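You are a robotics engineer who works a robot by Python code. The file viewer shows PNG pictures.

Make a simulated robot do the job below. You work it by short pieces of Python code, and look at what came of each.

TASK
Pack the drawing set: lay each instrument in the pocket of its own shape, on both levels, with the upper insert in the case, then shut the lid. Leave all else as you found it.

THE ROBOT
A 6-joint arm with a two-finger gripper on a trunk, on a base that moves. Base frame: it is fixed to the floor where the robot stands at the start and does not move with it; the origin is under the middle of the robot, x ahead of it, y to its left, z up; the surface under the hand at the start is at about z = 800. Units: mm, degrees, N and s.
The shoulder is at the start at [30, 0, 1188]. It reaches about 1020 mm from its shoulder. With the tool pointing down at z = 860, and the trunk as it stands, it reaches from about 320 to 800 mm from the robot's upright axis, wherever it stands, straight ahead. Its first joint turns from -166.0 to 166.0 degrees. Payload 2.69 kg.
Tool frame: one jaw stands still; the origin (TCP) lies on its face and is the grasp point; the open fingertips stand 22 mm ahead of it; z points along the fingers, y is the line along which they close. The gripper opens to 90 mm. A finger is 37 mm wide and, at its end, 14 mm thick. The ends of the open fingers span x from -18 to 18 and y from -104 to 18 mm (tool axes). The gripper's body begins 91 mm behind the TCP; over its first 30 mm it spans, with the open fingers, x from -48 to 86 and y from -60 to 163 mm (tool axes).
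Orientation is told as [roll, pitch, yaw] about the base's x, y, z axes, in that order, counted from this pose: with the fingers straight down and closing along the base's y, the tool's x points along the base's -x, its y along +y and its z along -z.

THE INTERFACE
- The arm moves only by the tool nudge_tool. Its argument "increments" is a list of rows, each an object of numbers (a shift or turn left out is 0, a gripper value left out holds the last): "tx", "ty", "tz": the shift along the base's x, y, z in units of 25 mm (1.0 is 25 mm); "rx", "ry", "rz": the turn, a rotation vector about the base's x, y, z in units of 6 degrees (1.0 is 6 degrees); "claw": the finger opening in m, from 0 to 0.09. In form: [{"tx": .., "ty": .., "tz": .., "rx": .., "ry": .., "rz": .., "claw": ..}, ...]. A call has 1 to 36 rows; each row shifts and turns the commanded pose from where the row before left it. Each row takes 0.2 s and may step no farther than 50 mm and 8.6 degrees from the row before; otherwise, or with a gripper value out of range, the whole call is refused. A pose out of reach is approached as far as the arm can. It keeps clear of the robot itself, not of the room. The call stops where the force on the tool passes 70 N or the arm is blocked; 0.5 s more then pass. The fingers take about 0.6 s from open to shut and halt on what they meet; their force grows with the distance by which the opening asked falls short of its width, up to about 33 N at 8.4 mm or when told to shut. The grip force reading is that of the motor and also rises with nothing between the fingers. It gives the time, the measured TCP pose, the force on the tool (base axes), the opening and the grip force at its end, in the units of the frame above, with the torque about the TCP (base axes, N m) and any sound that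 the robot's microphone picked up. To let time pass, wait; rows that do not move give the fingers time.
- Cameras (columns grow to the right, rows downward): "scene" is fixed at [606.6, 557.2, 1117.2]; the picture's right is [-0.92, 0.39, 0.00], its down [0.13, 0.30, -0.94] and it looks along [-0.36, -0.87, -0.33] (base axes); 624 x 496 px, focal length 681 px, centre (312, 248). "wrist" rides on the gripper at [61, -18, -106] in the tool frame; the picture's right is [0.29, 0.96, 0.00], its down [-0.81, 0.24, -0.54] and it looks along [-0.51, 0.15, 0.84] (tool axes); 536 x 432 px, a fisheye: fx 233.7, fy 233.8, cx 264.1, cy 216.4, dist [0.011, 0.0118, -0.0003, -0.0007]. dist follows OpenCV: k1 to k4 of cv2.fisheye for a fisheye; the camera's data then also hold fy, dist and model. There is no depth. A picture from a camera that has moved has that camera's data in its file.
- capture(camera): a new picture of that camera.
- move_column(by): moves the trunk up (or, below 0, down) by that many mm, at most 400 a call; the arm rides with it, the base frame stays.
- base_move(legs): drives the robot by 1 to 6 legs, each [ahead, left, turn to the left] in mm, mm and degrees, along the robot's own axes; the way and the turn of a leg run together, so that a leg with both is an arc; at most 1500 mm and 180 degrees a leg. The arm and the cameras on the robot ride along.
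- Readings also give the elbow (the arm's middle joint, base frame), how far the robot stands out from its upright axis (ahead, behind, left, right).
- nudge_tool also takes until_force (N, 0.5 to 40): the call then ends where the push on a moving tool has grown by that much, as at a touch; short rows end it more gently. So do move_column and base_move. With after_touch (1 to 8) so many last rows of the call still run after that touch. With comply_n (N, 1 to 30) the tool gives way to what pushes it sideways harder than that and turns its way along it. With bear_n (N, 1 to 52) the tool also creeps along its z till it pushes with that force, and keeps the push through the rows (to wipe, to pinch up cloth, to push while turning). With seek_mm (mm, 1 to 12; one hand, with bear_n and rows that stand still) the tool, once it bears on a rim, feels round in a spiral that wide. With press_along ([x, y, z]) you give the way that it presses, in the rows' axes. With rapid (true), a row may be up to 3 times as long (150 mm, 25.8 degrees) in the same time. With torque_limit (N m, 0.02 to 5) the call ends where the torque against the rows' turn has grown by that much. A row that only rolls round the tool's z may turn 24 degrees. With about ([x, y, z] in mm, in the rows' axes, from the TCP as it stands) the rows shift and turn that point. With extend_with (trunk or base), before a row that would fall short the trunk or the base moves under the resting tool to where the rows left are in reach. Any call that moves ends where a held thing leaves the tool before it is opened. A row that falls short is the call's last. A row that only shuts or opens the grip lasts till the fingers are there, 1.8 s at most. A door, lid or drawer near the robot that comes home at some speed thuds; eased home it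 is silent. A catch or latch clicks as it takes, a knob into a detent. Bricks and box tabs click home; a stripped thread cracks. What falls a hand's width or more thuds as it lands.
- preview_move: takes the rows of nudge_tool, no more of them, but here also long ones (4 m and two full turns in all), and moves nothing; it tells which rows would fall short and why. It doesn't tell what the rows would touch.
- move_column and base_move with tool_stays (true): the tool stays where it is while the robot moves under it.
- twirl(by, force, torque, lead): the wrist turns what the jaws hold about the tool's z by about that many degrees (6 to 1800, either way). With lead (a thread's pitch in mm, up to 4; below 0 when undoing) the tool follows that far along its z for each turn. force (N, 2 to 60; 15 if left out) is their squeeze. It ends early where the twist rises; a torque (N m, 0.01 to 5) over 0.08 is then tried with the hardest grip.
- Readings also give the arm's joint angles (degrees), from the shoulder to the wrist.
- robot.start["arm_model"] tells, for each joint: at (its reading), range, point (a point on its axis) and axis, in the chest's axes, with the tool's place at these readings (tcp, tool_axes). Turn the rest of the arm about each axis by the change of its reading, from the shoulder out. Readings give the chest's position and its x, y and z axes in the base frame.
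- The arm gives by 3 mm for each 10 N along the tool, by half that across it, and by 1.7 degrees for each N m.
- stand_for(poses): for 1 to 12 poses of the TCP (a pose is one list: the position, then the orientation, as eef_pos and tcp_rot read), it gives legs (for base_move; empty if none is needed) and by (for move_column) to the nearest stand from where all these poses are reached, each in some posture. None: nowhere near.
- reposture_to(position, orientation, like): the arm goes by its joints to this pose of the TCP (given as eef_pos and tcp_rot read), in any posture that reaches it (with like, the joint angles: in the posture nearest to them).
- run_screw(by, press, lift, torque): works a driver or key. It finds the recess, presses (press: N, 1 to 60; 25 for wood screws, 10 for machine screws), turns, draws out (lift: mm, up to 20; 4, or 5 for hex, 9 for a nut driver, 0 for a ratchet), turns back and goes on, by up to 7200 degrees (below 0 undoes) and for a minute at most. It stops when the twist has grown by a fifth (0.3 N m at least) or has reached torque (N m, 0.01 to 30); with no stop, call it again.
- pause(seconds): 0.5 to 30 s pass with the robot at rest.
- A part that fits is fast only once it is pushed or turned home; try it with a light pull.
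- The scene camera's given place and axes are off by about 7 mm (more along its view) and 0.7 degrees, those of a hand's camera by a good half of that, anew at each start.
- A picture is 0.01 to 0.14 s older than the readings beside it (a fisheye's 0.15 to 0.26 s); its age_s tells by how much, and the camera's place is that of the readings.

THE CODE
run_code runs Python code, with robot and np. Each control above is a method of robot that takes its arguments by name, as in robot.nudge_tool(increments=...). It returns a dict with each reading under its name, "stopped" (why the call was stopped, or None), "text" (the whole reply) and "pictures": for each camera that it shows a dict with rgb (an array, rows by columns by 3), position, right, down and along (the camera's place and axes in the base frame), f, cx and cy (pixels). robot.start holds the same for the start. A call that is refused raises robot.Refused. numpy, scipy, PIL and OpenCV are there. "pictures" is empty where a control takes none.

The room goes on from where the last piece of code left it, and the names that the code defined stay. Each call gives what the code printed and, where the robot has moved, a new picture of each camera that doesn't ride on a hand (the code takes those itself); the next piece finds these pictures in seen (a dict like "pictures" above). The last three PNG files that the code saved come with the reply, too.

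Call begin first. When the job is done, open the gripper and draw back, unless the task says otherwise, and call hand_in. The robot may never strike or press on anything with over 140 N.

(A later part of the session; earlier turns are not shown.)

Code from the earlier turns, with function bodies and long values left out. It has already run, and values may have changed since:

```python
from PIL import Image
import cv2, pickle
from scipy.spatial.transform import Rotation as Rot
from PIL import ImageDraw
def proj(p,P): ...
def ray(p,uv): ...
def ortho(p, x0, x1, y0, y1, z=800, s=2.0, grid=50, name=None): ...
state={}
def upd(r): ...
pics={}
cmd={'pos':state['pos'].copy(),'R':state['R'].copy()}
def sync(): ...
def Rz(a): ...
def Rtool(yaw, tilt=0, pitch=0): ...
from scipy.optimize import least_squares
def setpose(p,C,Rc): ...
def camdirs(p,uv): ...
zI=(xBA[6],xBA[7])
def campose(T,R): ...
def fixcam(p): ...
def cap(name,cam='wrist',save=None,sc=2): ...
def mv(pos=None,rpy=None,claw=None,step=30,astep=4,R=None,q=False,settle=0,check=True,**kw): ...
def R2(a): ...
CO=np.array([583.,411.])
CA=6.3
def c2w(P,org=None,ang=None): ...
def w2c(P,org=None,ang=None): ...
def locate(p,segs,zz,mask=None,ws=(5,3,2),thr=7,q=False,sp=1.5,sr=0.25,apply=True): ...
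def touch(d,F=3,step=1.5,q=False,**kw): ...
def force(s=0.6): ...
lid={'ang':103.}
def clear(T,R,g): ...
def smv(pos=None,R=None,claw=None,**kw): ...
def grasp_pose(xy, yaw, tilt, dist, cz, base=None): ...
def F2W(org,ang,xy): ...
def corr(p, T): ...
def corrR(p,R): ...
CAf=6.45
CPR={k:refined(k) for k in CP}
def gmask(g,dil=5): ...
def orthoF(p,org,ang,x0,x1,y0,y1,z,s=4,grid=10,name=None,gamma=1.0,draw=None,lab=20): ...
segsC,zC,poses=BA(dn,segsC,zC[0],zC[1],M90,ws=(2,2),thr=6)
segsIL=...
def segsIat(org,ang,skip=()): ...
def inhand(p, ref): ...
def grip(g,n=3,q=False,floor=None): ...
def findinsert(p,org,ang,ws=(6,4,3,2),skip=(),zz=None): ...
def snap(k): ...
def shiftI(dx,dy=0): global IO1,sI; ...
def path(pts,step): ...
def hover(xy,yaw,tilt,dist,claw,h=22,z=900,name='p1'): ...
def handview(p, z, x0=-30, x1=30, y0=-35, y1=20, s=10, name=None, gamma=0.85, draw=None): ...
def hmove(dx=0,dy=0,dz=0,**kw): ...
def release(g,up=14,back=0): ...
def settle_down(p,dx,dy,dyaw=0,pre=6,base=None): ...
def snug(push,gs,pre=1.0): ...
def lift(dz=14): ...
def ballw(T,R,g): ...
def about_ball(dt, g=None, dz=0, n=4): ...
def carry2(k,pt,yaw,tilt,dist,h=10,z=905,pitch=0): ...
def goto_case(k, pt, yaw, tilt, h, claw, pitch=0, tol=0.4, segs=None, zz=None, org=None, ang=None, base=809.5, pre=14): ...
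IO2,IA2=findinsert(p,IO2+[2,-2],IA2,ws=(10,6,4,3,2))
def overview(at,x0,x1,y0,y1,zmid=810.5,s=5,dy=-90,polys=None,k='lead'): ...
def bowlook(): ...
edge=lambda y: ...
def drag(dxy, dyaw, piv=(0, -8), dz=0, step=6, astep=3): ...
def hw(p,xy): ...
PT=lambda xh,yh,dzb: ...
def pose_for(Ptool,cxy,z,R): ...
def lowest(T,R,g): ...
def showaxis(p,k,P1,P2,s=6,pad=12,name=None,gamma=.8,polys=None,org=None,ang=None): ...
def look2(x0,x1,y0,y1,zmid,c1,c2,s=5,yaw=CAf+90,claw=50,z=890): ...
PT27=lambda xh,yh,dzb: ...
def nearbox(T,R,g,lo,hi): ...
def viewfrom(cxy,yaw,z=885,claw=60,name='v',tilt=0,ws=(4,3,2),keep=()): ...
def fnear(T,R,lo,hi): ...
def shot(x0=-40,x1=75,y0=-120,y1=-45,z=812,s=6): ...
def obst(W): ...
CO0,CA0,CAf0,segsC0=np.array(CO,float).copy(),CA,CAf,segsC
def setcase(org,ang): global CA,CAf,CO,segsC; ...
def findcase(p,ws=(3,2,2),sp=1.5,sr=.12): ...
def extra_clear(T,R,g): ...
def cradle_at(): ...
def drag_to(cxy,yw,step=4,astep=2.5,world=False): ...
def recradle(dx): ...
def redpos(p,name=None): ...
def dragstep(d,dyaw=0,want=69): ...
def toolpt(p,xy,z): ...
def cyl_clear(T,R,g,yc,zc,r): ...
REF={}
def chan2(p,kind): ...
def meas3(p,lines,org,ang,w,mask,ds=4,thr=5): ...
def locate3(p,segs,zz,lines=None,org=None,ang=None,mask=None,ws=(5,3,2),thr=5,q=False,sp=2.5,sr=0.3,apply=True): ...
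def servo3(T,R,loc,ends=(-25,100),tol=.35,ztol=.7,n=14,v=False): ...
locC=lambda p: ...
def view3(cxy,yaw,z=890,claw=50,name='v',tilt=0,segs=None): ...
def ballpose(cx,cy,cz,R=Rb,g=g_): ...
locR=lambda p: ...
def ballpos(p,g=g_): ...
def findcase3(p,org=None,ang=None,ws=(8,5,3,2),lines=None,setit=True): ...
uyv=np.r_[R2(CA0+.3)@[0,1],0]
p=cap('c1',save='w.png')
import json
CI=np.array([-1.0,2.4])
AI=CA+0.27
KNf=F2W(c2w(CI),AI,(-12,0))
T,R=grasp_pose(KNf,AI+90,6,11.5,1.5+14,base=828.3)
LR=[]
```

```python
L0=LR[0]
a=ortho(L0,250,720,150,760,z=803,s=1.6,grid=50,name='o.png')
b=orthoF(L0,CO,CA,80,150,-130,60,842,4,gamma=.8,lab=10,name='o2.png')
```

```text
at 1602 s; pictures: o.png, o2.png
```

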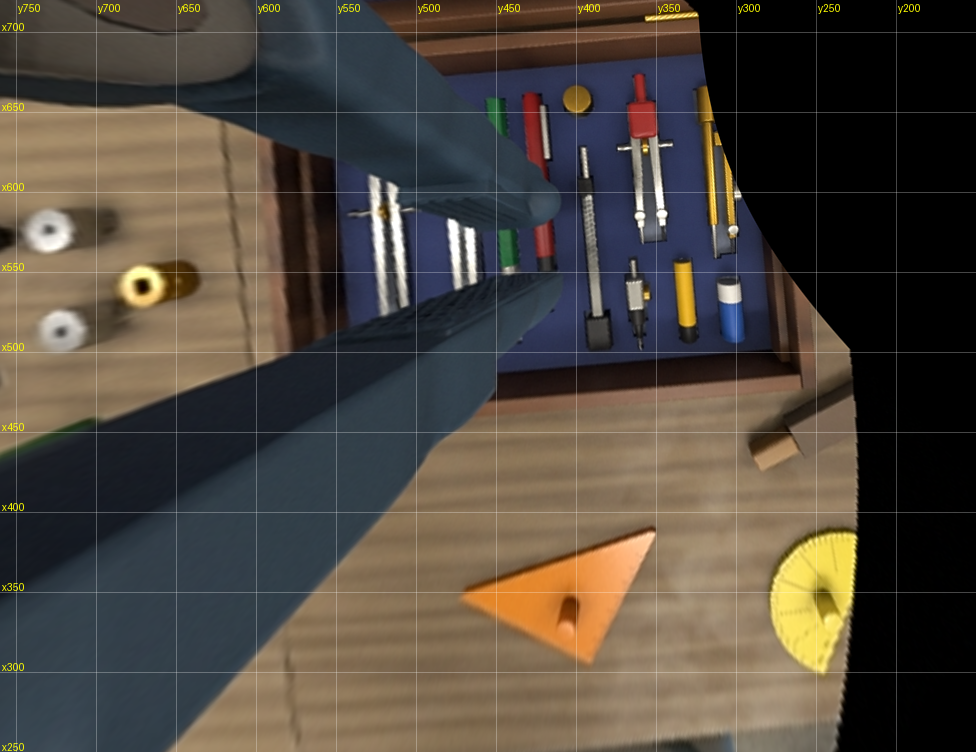

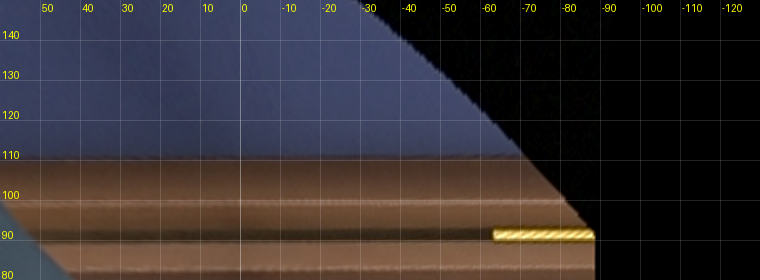

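```python
def atz(p,xy,z0,z):
    C=np.array(p['position']); P=np.r_[xy,z0]; return C+(P-C)*(z-C[2])/(z0-C[2])
def patch(p,P,h,s=2.):
    g=(np.arange(int(2*h*s))+.5)/s-h; X,Y=np.meshgrid(P[0]+g,P[1]+g,indexing='ij')
    uv=proj(p,np.stack([X,Y,np.full_like(X,P[2])],-1)).astype(np.float32)
    return cv2.remap(p['rgb'],uv[...,0],uv[...,1],cv2.INTER_CUBIC).astype(np.float32)
hinge=np.r_[c2w((91.3,-63)),842.]
LM=[(atz(L0,(383,358),803,802.6),13),(atz(L0,(347,463),803,802.6),13),(atz(L0,(312,393),803,802.6),11),(atz(L0,(542,671),803,812),16),(atz(L0,(512,722),803,813),16),(atz(L0,(576,730),803,813),16),(atz(L0,(437,280),803,806),12),(atz(L0,(345,270),803,802.6),14),(atz(L0,hinge[:2],842,832),4)]
LIDL=[dict(name='lidfoot',a=np.array([111.2,-62]),b=np.array([110.6,62]),z=842.,n=(1,0),ch='blue')]
def locP(p,ref=None,LMs=None,lines=None,q=False,sp=2.5,sr=(.12,.12,.4),w=7):
    ref=L0 if ref is None else ref; LMs=LM if LMs is None else LMs; lines=LIDL if lines is None else lines
    T0=p.setdefault('tcp0',p['tcp'].copy()); Rr=p.setdefault('R0',p['R'].copy()); v=np.zeros(6); mask=gmask(p['gap'])
    def vp(v):
        R=Rot.from_rotvec(v[3:],degrees=True).as_matrix()@Rr; T=T0+v[:3]; return campose(T,R)+(T,R)
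    LA=np.array([np.r_[c2w(L_['a']),L_['z']] for L_ in lines]); LB=np.array([np.r_[c2w(L_['b']),L_['z']] for L_ in lines])
    for w_ in (w,3):
        C,Rc,_,_=vp(v); qq=setpose(p,C,Rc); PP=[];UV=[];sc=[]
        for P,h in LMs:
            t=patch(ref,P,h); im=patch(qq,P,h+w_); m=cv2.matchTemplate(im,t,cv2.TM_CCOEFF_NORMED); i,j=np.unravel_index(m.argmax(),m.shape); sc.append(round(float(m.max()),2))
            if m.max()<.8 or i in (0,m.shape[0]-1) or j in (0,m.shape[1]-1): continue
            di=(m[i-1,j]-m[i+1,j])/(2*(m[i-1,j]-2*m[i,j]+m[i+1,j])); dj=(m[i,j-1]-m[i,j+1])/(2*(m[i,j-1]-2*m[i,j]+m[i,j+1]))
            PP.append(P); UV.append(proj(qq,P+[(i+di)/2-w_,(j+dj)/2-w_,0]))
        if len(PP)<3: print('few',sc); return None
        PP=np.array(PP); D=camdirs(qq,np.array(UV)); M3=meas3(qq,lines,CO,CA,4 if w_>4 else 2.5,mask,thr=4); D3=camdirs(qq,M3[:,1:3]) if len(M3) else None
        def res(v):
            C,Rc,_,_=vp(v); U=PP-C; U/=np.linalg.norm(U,axis=1,keepdims=True); o=[(233.7*(D@Rc.T-U)/.25).ravel()]
            if len(M3):
                li=M3[:,0].astype(int); m=np.cross(LA[li]-C,LB[li]-C); m/=np.linalg.norm(m,axis=1,keepdims=True); o.append(233.7*np.sum(m*(D3@Rc.T),1)/.6)
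            return np.r_[np.concatenate(o),v[:3]/sp,v[3:]/np.array(sr)]
        sol=least_squares(res,v,loss='cauchy',f_scale=2); v=sol.x
    C,Rc,T,R=vp(v); p['tcp']=T; p['R']=R; fixcam(p)
    if not q: print('locP',sc,len(M3),'dv',v.round(2),'rms',np.sqrt(np.mean(sol.fun[:-6]**2)).round(2),'TCP',T.round(2))
    return T,R
# calibrate the lid line on the reference picture
M3=meas3(L0,LIDL,CO,CA,3,gmask(20),thr=4); D=ray(L0,M3[:,1:3]); Pz=L0['position']+D*((842-L0['position'][2])/D[:,2])[:,None]; c_=w2c(Pz); k_=np.polyfit(c_[:,1],c_[:,0],1); print(k_,len(c_))
LIDL[0]['a']=np.array([np.polyval(k_,-62),-62]); LIDL[0]['b']=np.array([np.polyval(k_,62),62])
for q in LR:
    q2=dict(q); locP(q2); print((q2['tcp']-q['tcp']).round(2),Rot.from_matrix(q2['R']@q['R'].T).as_rotvec(degrees=True).round(2))
```

```text
[ -0.00617345 110.48351013] 27
locP [1.0, 1.0, 1.0, 1.0, 1.0, 1.0, 1.0, 1.0, 1.0] 27 dv [ 0.65  0.4  -0.42 -0.02  0.01  0.3 ] rms 0.07 TCP [564.75 412.8  862.68]
[-0.04 -0.    0.02] [ 0.   -0.01 -0.  ]
locP [0.9, 0.98, 0.9, 0.94, 0.91, 0.96, 0.99, 0.98, 0.29] 22 dv [-0.6   0.39 -0.31 -0.02 -0.11  0.15] rms 0.3 TCP [538.5  442.29 893.89]
[ 0.1  -0.42 -0.74] [ 0.02 -0.15 -0.05]
locP [0.94, 0.99, 0.99, 0.95, 0.94, 0.98, 0.98, 0.93, 0.98] 24 dv [ 0.34 -0.2  -0.58 -0.01 -0.11  0.09] rms 0.64 TCP [552.84 378.4  878.42]
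[-0.19  0.2  -0.07] [ 0.02 -0.14 -0.03]
at 1602 s; pictures: none, as the robot has not moved
```

```python
mv(np.r_[cmd['pos'][:2],905],q=True)
smv([560,300,915],Rtool(6.2,6),claw=28,q=True)
r=upd(robot.base_move(legs=[[15,-125,0]],tool_stays=True)); sync(); print(r['robot x, y, heading'])
KN=F2W(IO2,IA2,(-12,0)); T,R=grasp_pose(KN,IA2+90,6,12,32,base=zI[0])
smv(np.r_[T[:2],905],R,q=True); smv(T,settle=2,q=True,step=12)
p=cap('p1',save='w.png'); IO,IA=findinsert(p,IO2,IA2); print(IO,IA)
locate(p,segsIat(IO,IA),zI,thr=5)
a=handview(p,zI[0],-30,30,-45,20,s=8); b=handview(p,zI[0]+18,-30,30,-45,20,s=8); Image.fromarray(np.hstack([a,b])).save('o.png')
```

```text
[-51.2, 308.2, 0.1]
loc n 415 inl 408 med 0.07 dv [ 1.36 -0.26 -2.15 -0.1  -0.11 -0.  ] sd [0.06 0.13 0.04] TCP [651.06 116.74 857.65]
[651.64676564  95.38630485] -83.79333649331174
loc n 415 inl 408 med 0.07 dv [ 0.   -0.01 -2.15 -0.09 -0.11 -0.  ] sd [0.05 0.13 0.04] TCP [649.7  116.99 857.65]
at 1615 s; pictures: scene, w.png, o.png
```

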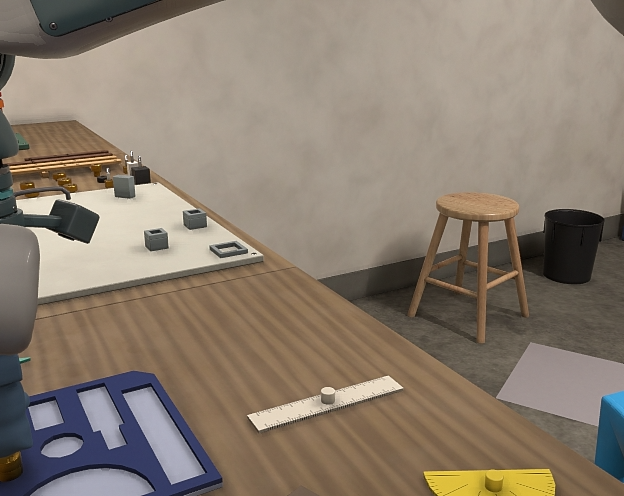

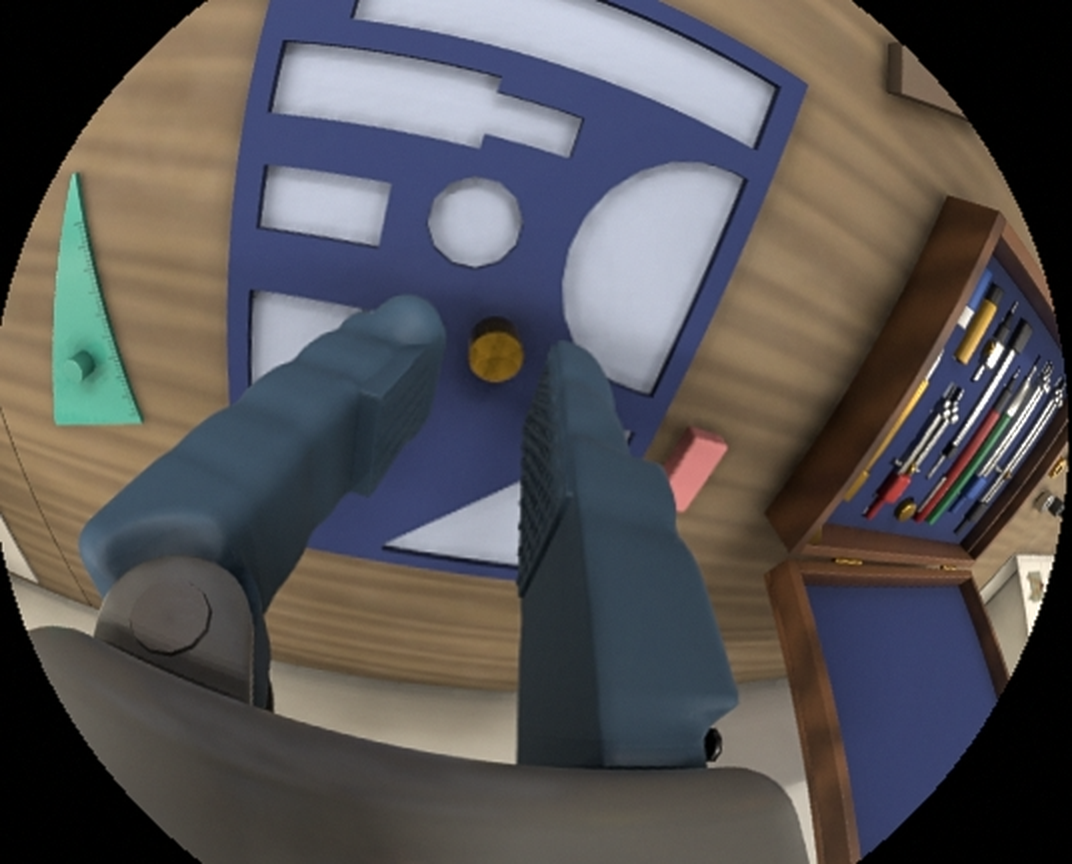

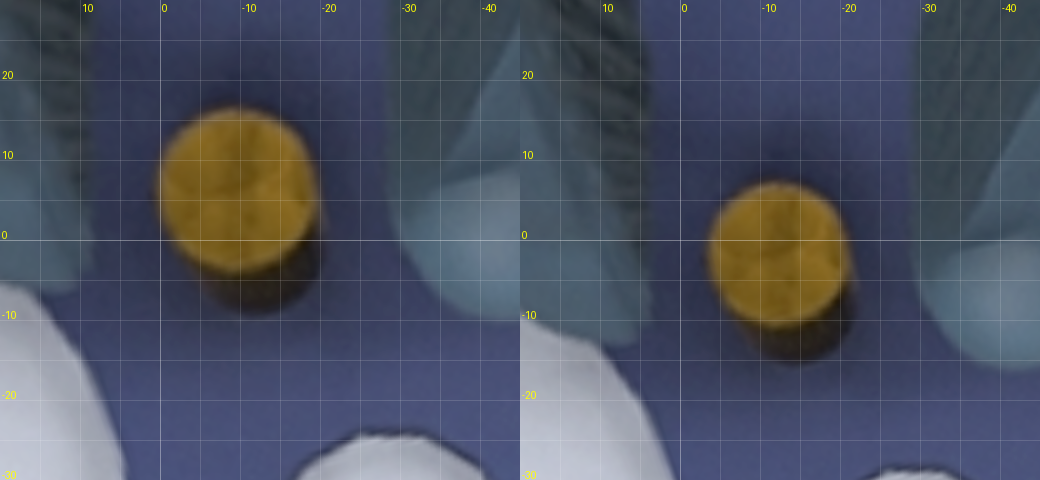

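```python
locI=lambda p: locate(p,segsIat(IO,IA),zI,thr=5,q=True)
KN=F2W(IO,IA,(-12,0)); print(w2c(hw(p,(-.3,-11.7)),IO,IA))
T,R=grasp_pose(KN,IA+90,6,11.6,1.5,base=zI[0])
mv(corr(p,T+[0,0,19]),R=corrR(p,R),q=True,settle=2,step=8)
p=servo3(T+[0,0,19],R,locI,ends=(-18,18),tol=.6,n=4)
touch([0,0,-18],4,2)
p=servo3(T,R,locI,ends=(-18,18),tol=.5,n=4)
grip(15,2); grip(8,2); ref=cap('p3'); locI(ref)
hmove(dz=15,step=3,settle=3); p=cap('p4',save='w.png'); q=inhand(p,ref); print(force()[0])
```

```text
[-12.32194075   0.15633499]
  servo 0 worst 0.32 [-0.04 -0.4   0.13] [ 0.35 -0.15 -0.1 ] F [0.0, 0.5, 0.0]
touch [651.1, 118.1, 833.6] [5.8, 0.2, 6.3] F [0.3, -0.4, -0.5] gap 27.8 stopped 
  servo 2 worst 0.53 [0.46 0.1  0.38] [ 0.31 -0.11 -0.1 ] F [-1.0, 0.4, 0.0]
grip: gap 17.8 force 9.1 F [0.4, -0.3, 0.2] pos [648.7, 115.1, 829.4] None
grip: gap 17.0 force 32.4 F [-1.0, -0.8, 0.2] pos [649.2, 116.5, 830.7] None
tool vs insert [ 0.   -0.01 -0.  ] [0.01 0.02 0.  ] insert tilt in world [-0.72 -0.07 -0.02]
[ 1.3  0.1 -1.1]
at 1625 s; pictures: scene, w.png
```

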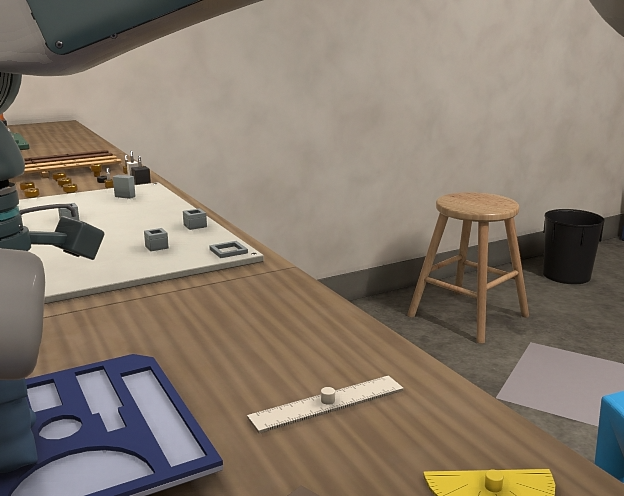

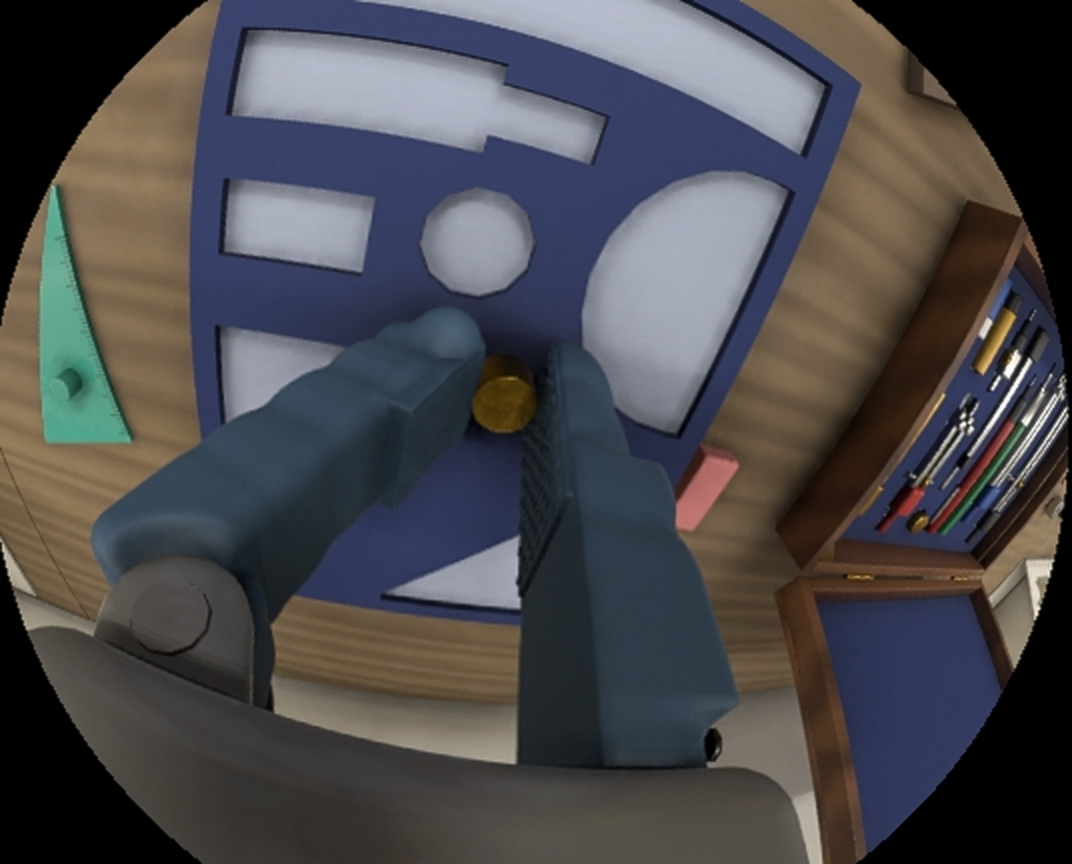

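```python
QI=dict(tcp=q['tcp'].copy(),R=q['R'].copy())
def pose_ins(org,ang,ztop):
    Rr_=Rz(ang-IA); return np.r_[org,ztop]+Rr_@(QI['tcp']-np.r_[IO,zI[0]]),Rr_@QI['R']
T,R=pose_ins(IO,IA,870); mv(T,R=R,q=True,step=10)
T,R=pose_ins((520,140),IA,870); smv(T,R,q=True,step=15)
T,R=pose_ins((520,160),AI,870); smv(T,R,q=True,step=15,astep=3)
T,R=pose_ins(c2w(CI+[-25,0]),AI,870); smv(T,R,q=True,step=15)
T,R=pose_ins(c2w(CI+[-4,0]),AI,852); smv(T,R,step=8,settle=3)
p=cap('p5',save='w.png'); q=inhand(p,ref); locP(p); print(T-p['tcp'])
```

```text
t 1640.8 pos [560.8, 411.6, 874.9] rot [6.6, -0.3, 94.9] err [-0.8  0.2  0.4] [ 0.2 -0.   0.3] F [0.1, -0.3, -1.0] gap 17.0 grip 31.9 J [1.0, 68.0, -85.5] stopped None 
tool vs insert [0.02 0.05 0.01] [-0.21  0.01 -0.03] insert tilt in world [ 0.32  0.02 89.11]
locP [0.98, 0.99, 0.95, 0.98, 0.99, 0.98, 0.99, 0.99, 0.93] 30 dv [ 0.09  1.47 -2.35 -0.   -0.05  0.24] rms 0.23 TCP [560.89 413.07 872.55]
[ 0.70716186 -1.69758851  1.95135446]
at 1641 s; pictures: scene, w.png
```

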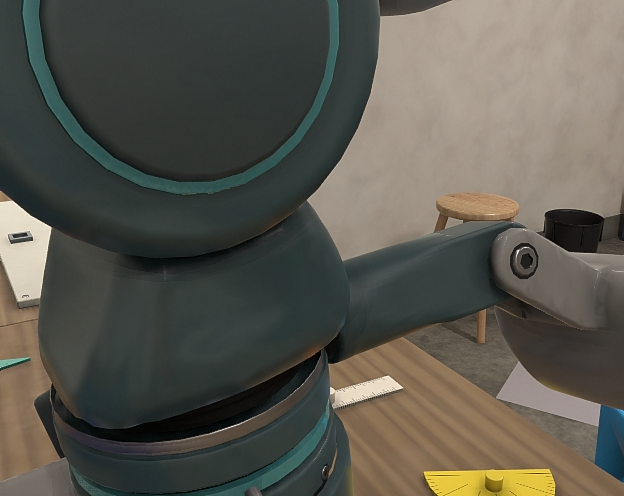

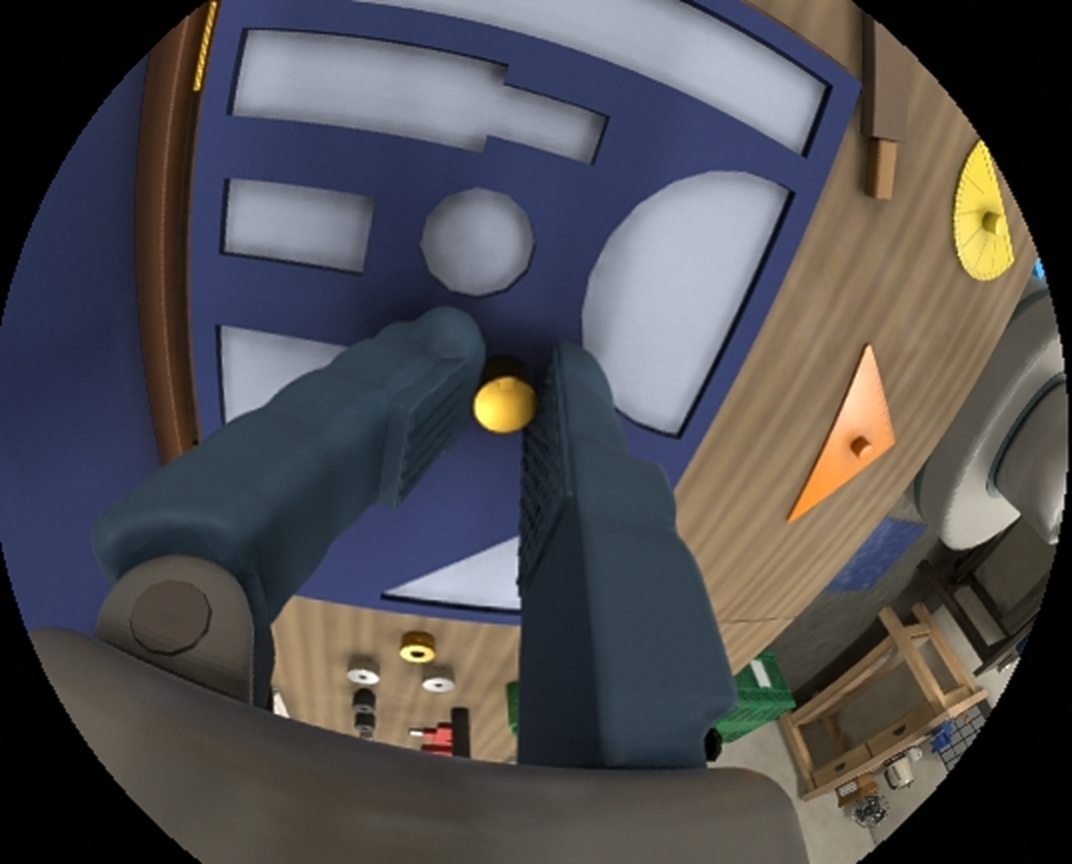

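```python
QI=dict(tcp=q['tcp'].copy(),R=q['R'].copy())
locQ=lambda p: locP(p,q=True)
T,R=pose_ins(c2w(CI),AI,841.5)
mv(corr(p,T+[0,0,2]),R=corrR(p,R),q=True,step=4,settle=2)
p=servo3(T,R,locQ,ends=(-129,129),tol=.6,n=8,v=True)
touch([0,0,-8],3,1.5); p=cap('p6'); locP(p); print('insert top',p['tcp'][2]-T[2]+841.5,(T-p['tcp']).round(1)); cap('p6b',save='w.png');
```

```text
servo 0 worst 1.22 [ 0.95  0.27 -2.35] [ 0.09 -0.01 -0.1 ] F [-0.8, 0.4, -2.5]
  servo 1 worst 1.02 [ 0.03 -0.13 -0.51] [ 0.13 -0.1   0.43] F [-0.2, -0.2, -1.9]
  servo 2 worst 0.8 [ 0.47 -0.17  0.06] [ 0.17 -0.19 -0.12] F [-1.1, 0.5, -1.3]
  servo 3 worst 0.57 [-0.1   0.5  -0.12] [ 0.15 -0.19 -0.06] F [-1.2, 0.0, -0.9]
touch [566.0, 409.2, 860.5] [6.7, 0.0, 94.4] F [-2.1, -0.4, -1.0] gap 17.0 stopped stopped in row 5: the force on the tool 
locP [0.99, 0.98, 0.98, 0.98, 0.99, 0.98, 1.0, 0.98, 0.99] 26 dv [ 0.05  1.62 -0.19 -0.04 -0.07  0.22] rms 0.17 TCP [566.05 410.82 860.31]
insert top 837.8009295215372 [-0.5  0.9  3.7]
at 1646 s; pictures: scene, w.png
```

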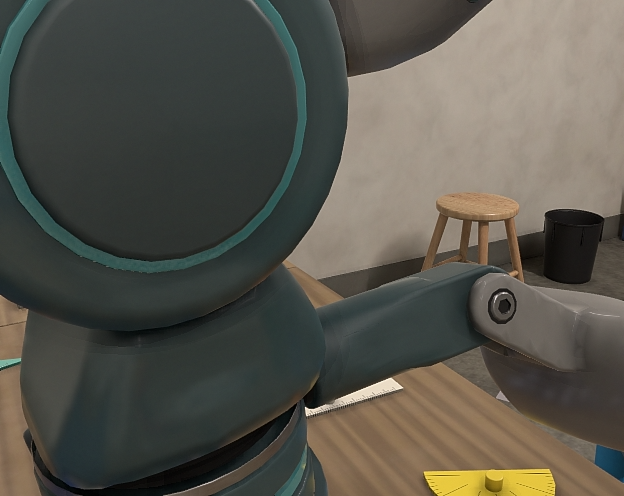

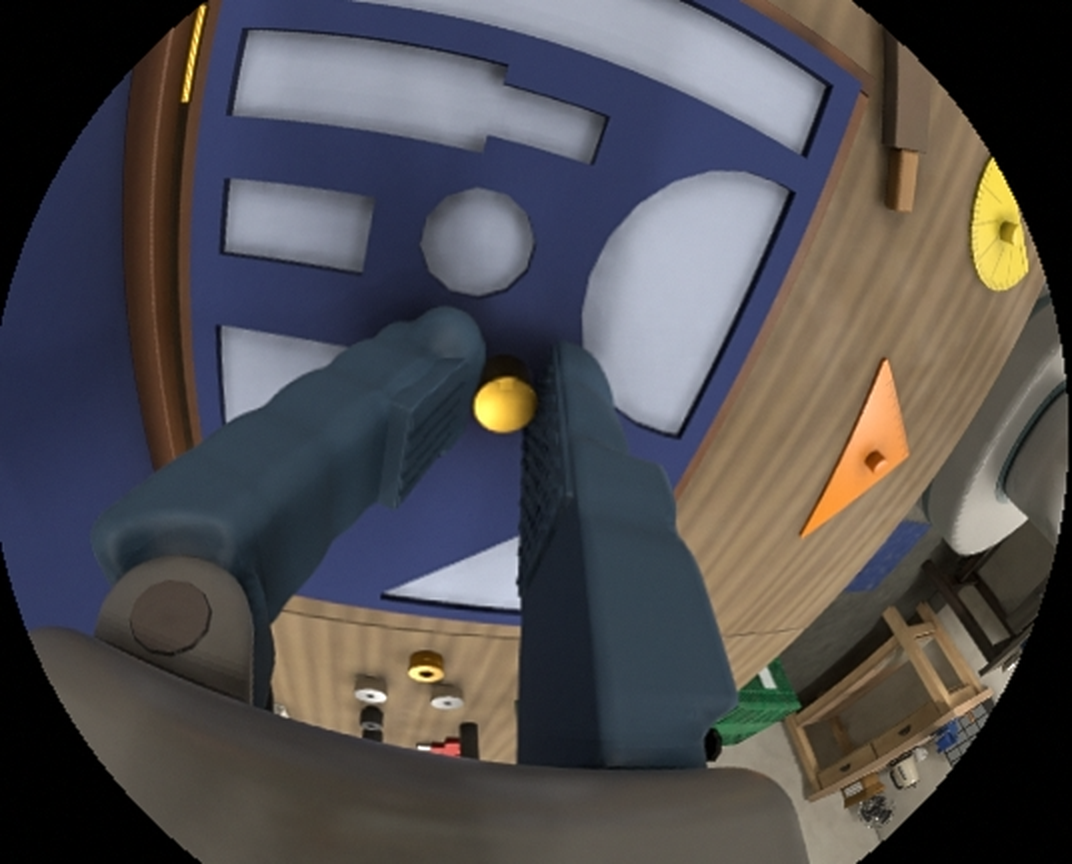

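```python
print(force(1.0)); q=inhand(cap('p6'),ref)
hmove(dz=1.5,step=1)
T,R=pose_ins(c2w(CI),AI,839.5)
p=servo3(T,R,locQ,ends=(-129,129),tol=.6,n=5,ztol=1.0)
touch([0,0,-6],4,1.2); print(force(.8)); p=cap('p6'); locP(p); print('insert top',p['tcp'][2]-T[2]+839.5,(T-p['tcp']).round(1)); q=inhand(cap('p6b',save='w.png'),ref)
```

```text
(array([-3.1,  0. , -0.8]), array([-0.03,  0.07,  0.02]))
tool vs insert [ 0.01  0.05 -0.05] [-0.21  0.03 -0.02] insert tilt in world [ 0.15  0.29 88.6 ]
  servo 3 worst 0.37 [-0.11  0.15 -0.49] [ 0.43 -0.24 -0.1 ] F [0.0, -0.1, -0.7]
touch [565.4, 408.9, 858.0] [6.6, 0.3, 94.3] F [-0.1, -0.4, -0.9] gap 17.0 stopped 
(array([ 0.1,  0. , -1.2]), array([0.  , 0.02, 0.  ]))
locP [0.99, 0.98, 0.98, 0.98, 0.99, 0.98, 1.0, 0.98, 0.97] 25 dv [ 0.18  2.04 -1.62 -0.   -0.04  0.3 ] rms 0.19 TCP [565.48 410.94 856.38]
insert top 833.8655999502635 [0.  0.8 5.6]
tool vs insert [-0.02  0.11 -0.11] [-0.59 -0.02 -0.29] insert tilt in world [ 0.09  0.76 88.77]
at 1652 s; pictures: scene, w.png
```

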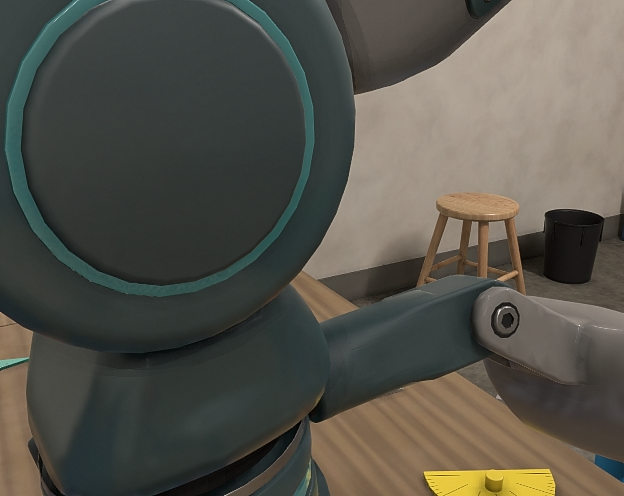

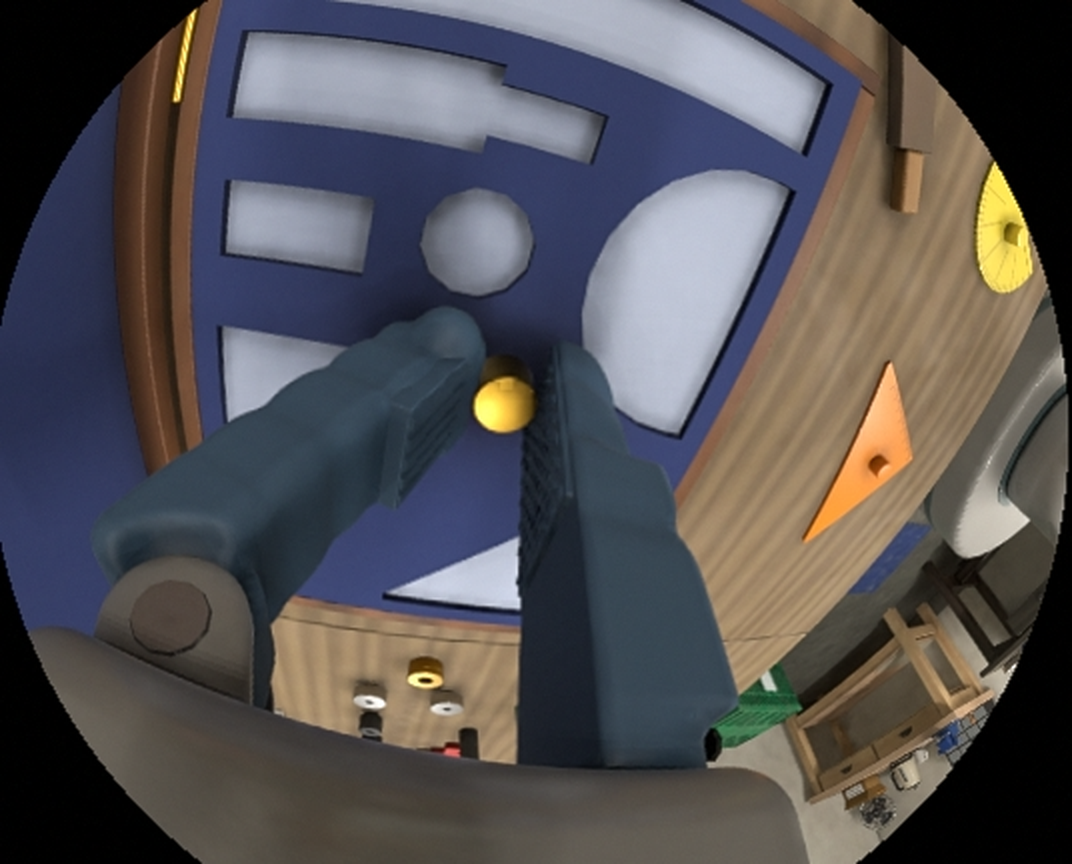

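```python
touch([-.3,0.3,-8],4,1.2); print(force(.8)); p=cap('p6'); locP(p); print('insert top',p['tcp'][2]-T[2]+839.5,(T-p['tcp']).round(1)); q=inhand(cap('p6b',save='w.png'),ref)
```

```text
touch [565.8, 410.5, 855.1] [6.3, 0.1, 94.3] F [0.0, 0.6, -0.7] gap 17.0 stopped stopped in row 6: the force on the tool 
(array([-1.8, -0.5,  1.3]), array([ 0.03, -0.07, -0.08]))
locP [0.98, 0.98, 0.98, 0.98, 0.98, 0.99, 1.0, 0.99, 0.95] 25 dv [-0.14  0.63 -1.93 -0.11 -0.01  0.29] rms 0.24 TCP [566.16 411.53 852.97]
insert top 830.4534623223368 [-0.6  0.2  9. ]
tool vs insert [-0.72  1.3  -2.3 ] [-2.18 -0.35  0.08] insert tilt in world [ 1.07  1.68 88.2 ]
at 1654 s; pictures: scene, w.png
```

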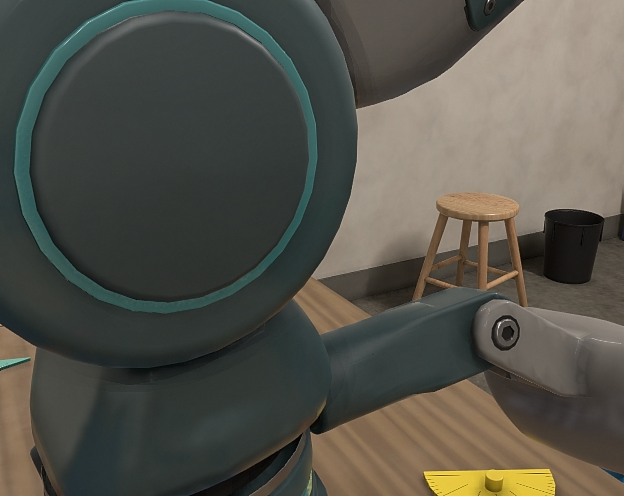

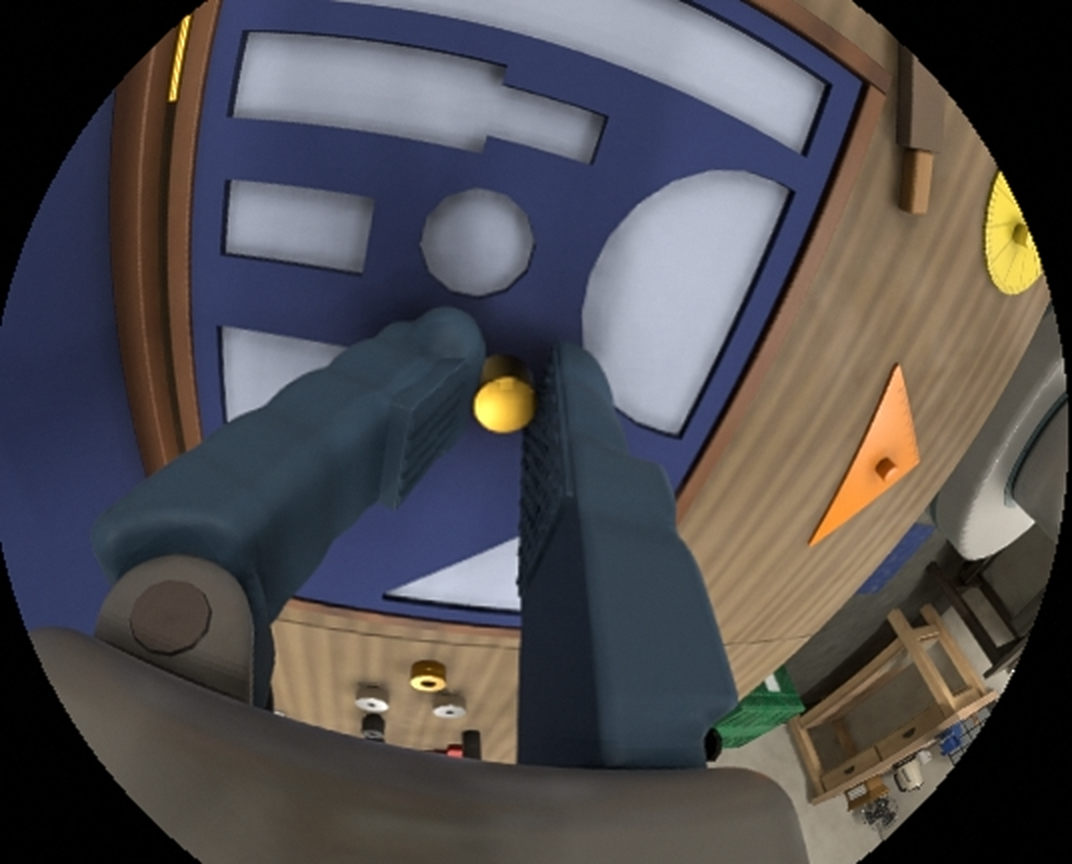

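```python
grip(24,3,floor=820); hmove(dz=25,step=5); mv(cmd['pos']+[0,0,25],q=True)
def fitinsert(p,skip=(),org=None,ang=None,z=None,q=False):
    # p is located against the case; solve the insert's full pose against it
    org=IO if org is None else org; ang=IA if ang is None else ang; z=zI if z is None else z
    q_=dict(p); q_['tcp0']=p['tcp'].copy(); q_['R0']=p['R'].copy()
    locate(q_,[s_ for s_ in segsIat(org,ang,skip) if s_['kind']=='pocket'],z,thr=5,ws=(6,4,3,2),sp=6,sr=2,q=q)
    Rrel=p['R']@q_['R'].T; O=p['tcp']+Rrel@(np.r_[org,z[0]]-q_['tcp']); rv=Rot.from_matrix(Rrel).as_rotvec(degrees=True)
    print('insert: case xy',w2c(O).round(2),'top',O[2].round(2),'angle rel case',round(ang+rv[2]-CA,2),'tilt',rv[:2].round(2)); return O,ang+rv[2]
IO=c2w(CI); IA=AI; zI=(828.3,828.3-3.42)
p=view3((-30,-20),CAf+90,z=920,claw=70); O1=fitinsert(p)
p2=view3((-60,-50),CAf,z=920,claw=70,name='v2'); O2=fitinsert(p2)
a=orthoF(p2,CO,CA,-108,108,-145,148,829.5,3.5,gamma=.8,lab=20,name='o.png')
```

```text
grip: gap 24.1 force 0.1 F [-4.9, 0.2, 1.8] pos [565.9, 410.8, 855.0] None
loc n 0 {'front': 42, 'left': 30, 'right': 0, 'back': 29, 'backfoot': 0} inl 101 med 0.04 dv [-0.37  2.74  1.24 -0.02 -0.02  0.12] sd [0.25 0.41 0.25] TCP [530.83 450.94 921.04]
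loc n 258 inl 258 med 0.07 dv [-1.22  0.61 -2.66  0.06 -0.36 -0.01] sd [0.23 0.21 0.14] TCP [529.61 451.55 918.38]
insert: case xy [-0.4   1.65] top 830.65 angle rel case 0.28 tilt [-0.06  0.36]
loc n 0 {'front': 61, 'left': 41, 'right': 38, 'back': 31, 'backfoot': 0} inl 171 med 0.06 dv [-0.42  1.43 -0.82 -0.    0.05  0.13] sd [0.2  0.24 0.14] TCP [590.68 381.43 918.78]
loc n 382 inl 374 med 0.08 dv [-0.46  0.44 -2.1   0.09 -0.09  0.02] sd [0.18 0.15 0.09] TCP [590.22 381.87 916.68]
insert: case xy [-0.7   1.79] top 830.36 angle rel case 0.25 tilt [-0.09  0.09]
at 1663 s; pictures: scene, o.png
```

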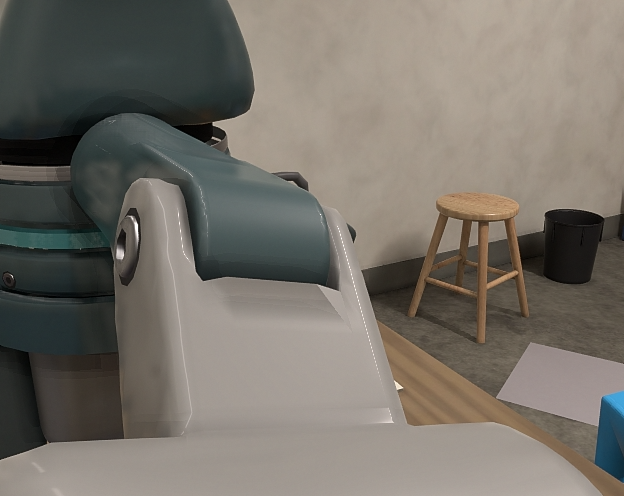

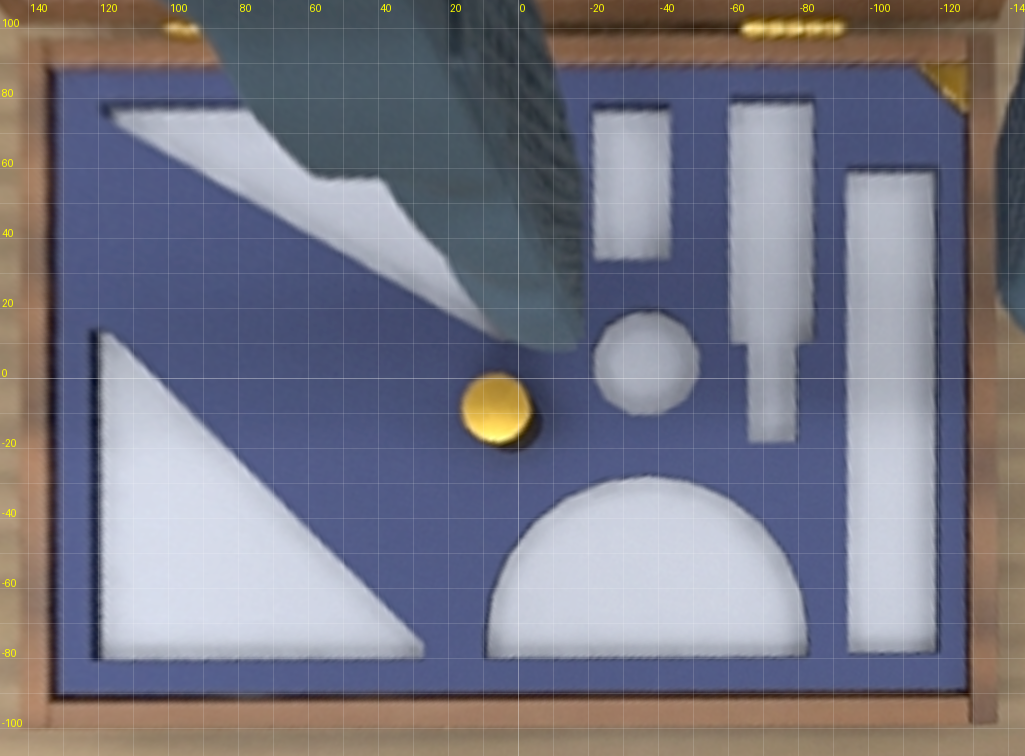

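```python
def wallview(p,y,z0=800,z1=840,x0=-60,x1=60,s=8,org=CO0,ang=CA0):
    xs=x0+(np.arange(int((x1-x0)*s/2))+.5)*2/s; zs=z1-(np.arange(int((z1-z0)*s))+.5)/s; Z,X=np.meshgrid(zs,xs,indexing='ij')
    W=np.stack([X,np.full_like(X,y)],-1)@R2(ang).T+np.array(org); uv=proj(p,np.concatenate([W,Z[...,None]],-1)).astype(np.float32)
    im=cv2.remap(p['rgb'],uv[...,0],uv[...,1],cv2.INTER_CUBIC); im=(255*(im/255.)**.6).astype(np.uint8); I=Image.fromarray(im); d=ImageDraw.Draw(I,'RGBA')
    for z in range(z0,z1,5): d.line([(0,(z1-z)*s),(30,(z1-z)*s)],fill=(255,255,0,255)); d.text((32,(z1-z)*s-6),str(z),fill=(255,255,0,255))
    return np.array(I)
ims=[wallview(REF[k],133.3,795,840) for k in ('d5','d4','d7')]
ims2=[wallview(REF[k],128.3,795,840) for k in ('d5','d4','d7')]
Image.fromarray(np.vstack([np.hstack(ims),np.hstack(ims2)])).save('o.png')
```

```text
at 1663 s; pictures: o.png
```

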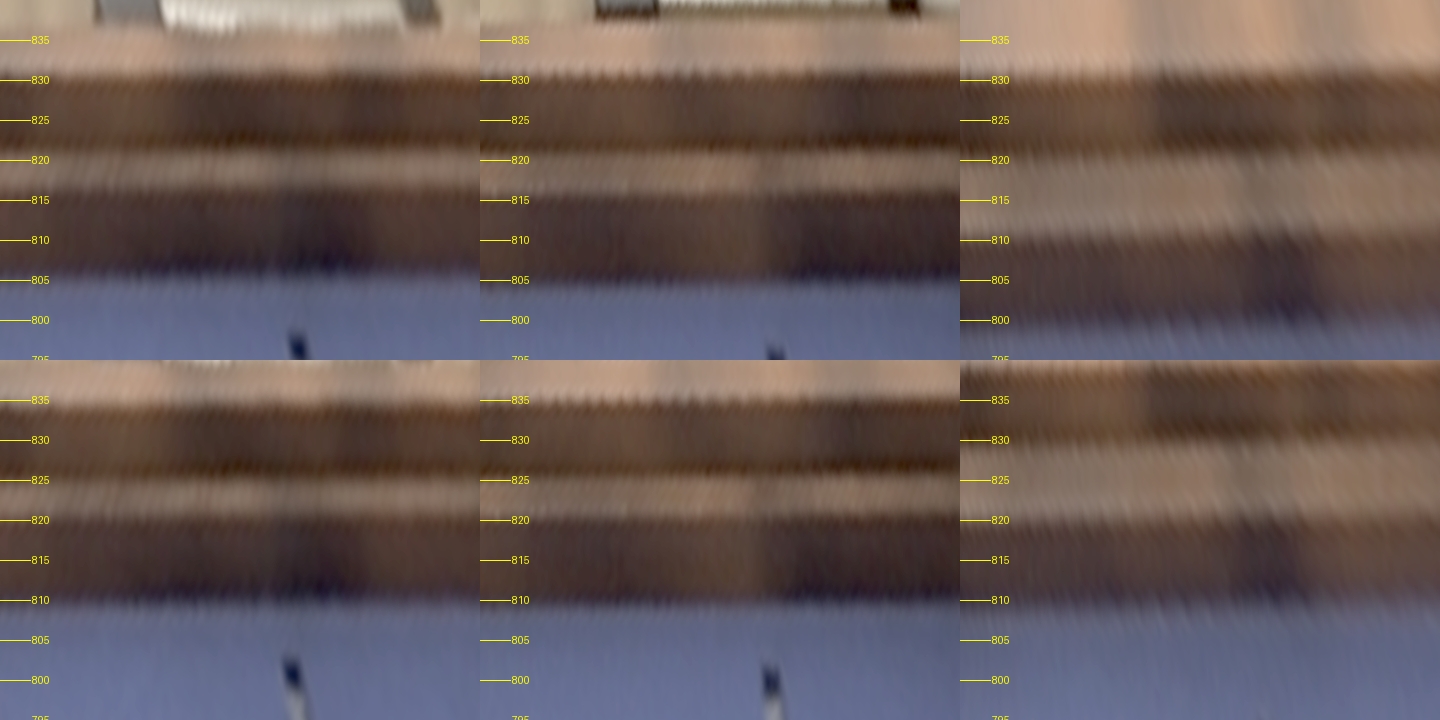

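```python
q=pics['c0']; print(w2c(q['position'],(592.4,365.3),5.97),q['position'][2])
ims=[wallview(q,-136.6,790,840,x0=-100,x1=0,org=(592.4,365.3),ang=5.97)]
q=dict(pics['e4']); print(w2c(q['position'],CO0,CA0),q['position'][2]); q.pop('tcp0',None); q.pop('R0',None)
ims.append(wallview(REF['e5'],-136.6,790,840,x0=-60,x1=40))
# insert's side, seen from the case's side just before the pick
q=dict(pics['c1']); q.pop('tcp0',None); q.pop('R0',None); q['tcp']=q['tcp'].copy()
r_=locate(q,segsIat((651.65,95.39),-83.79),(806.617,803.197),thr=5,ws=(6,4,2),sp=3,sr=.3)
q=pics['L0']
Image.fromarray(np.hstack(ims)).save('o.png')
S=seen['scene']['rgb']; print(S.shape)
for k in ('s0','s1','s','start'): 
    if k in pics: print(k,pics[k]['rgb'].shape)
```

```text
[ -44.36396845 -193.0296657 ] 966.1437702523472
[ -81.5370539  -323.92269475] 975.0964389412045
loc n 123 inl 123 med 0.07 dv [-1.99  2.07  1.78 -0.15 -0.05 -0.13] sd [1.24 1.47 2.1 ] TCP [589.88 423.26 890.25]
(496, 624, 3)
s0 (496, 624, 3)
s1 (432, 536, 3)
s (496, 624, 3)
start (432, 536, 3)
at 1663 s; pictures: o.png
```

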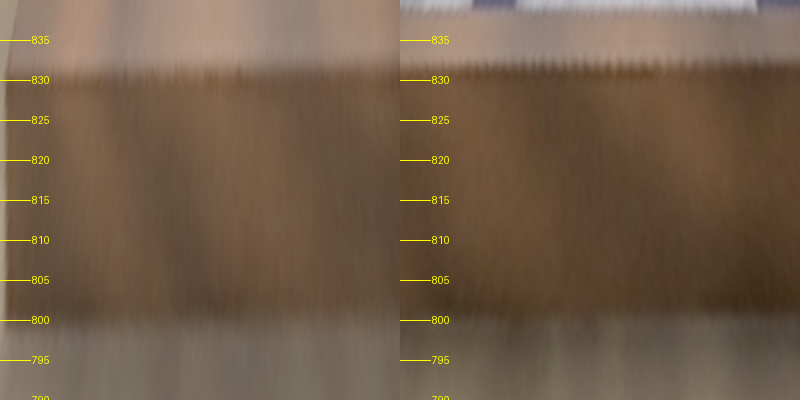

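```python
ks=['a1','a2','a3','a4','a5','a6','a7','a8','h1','h2','h3','h4','e0','e1','e2','e3','t0','L1','E1','s1']
ims=[cv2.resize(pics[k]['rgb'],(300,242),interpolation=cv2.INTER_AREA) for k in ks]
for k,im in zip(ks,ims): cv2.putText(im,k,(5,20),0,.7,(255,255,0),2)
Image.fromarray(np.vstack([np.hstack(ims[i:i+5]) for i in range(0,20,5)])).save('o.png')
```

```text
at 1663 s; pictures: o.png
```

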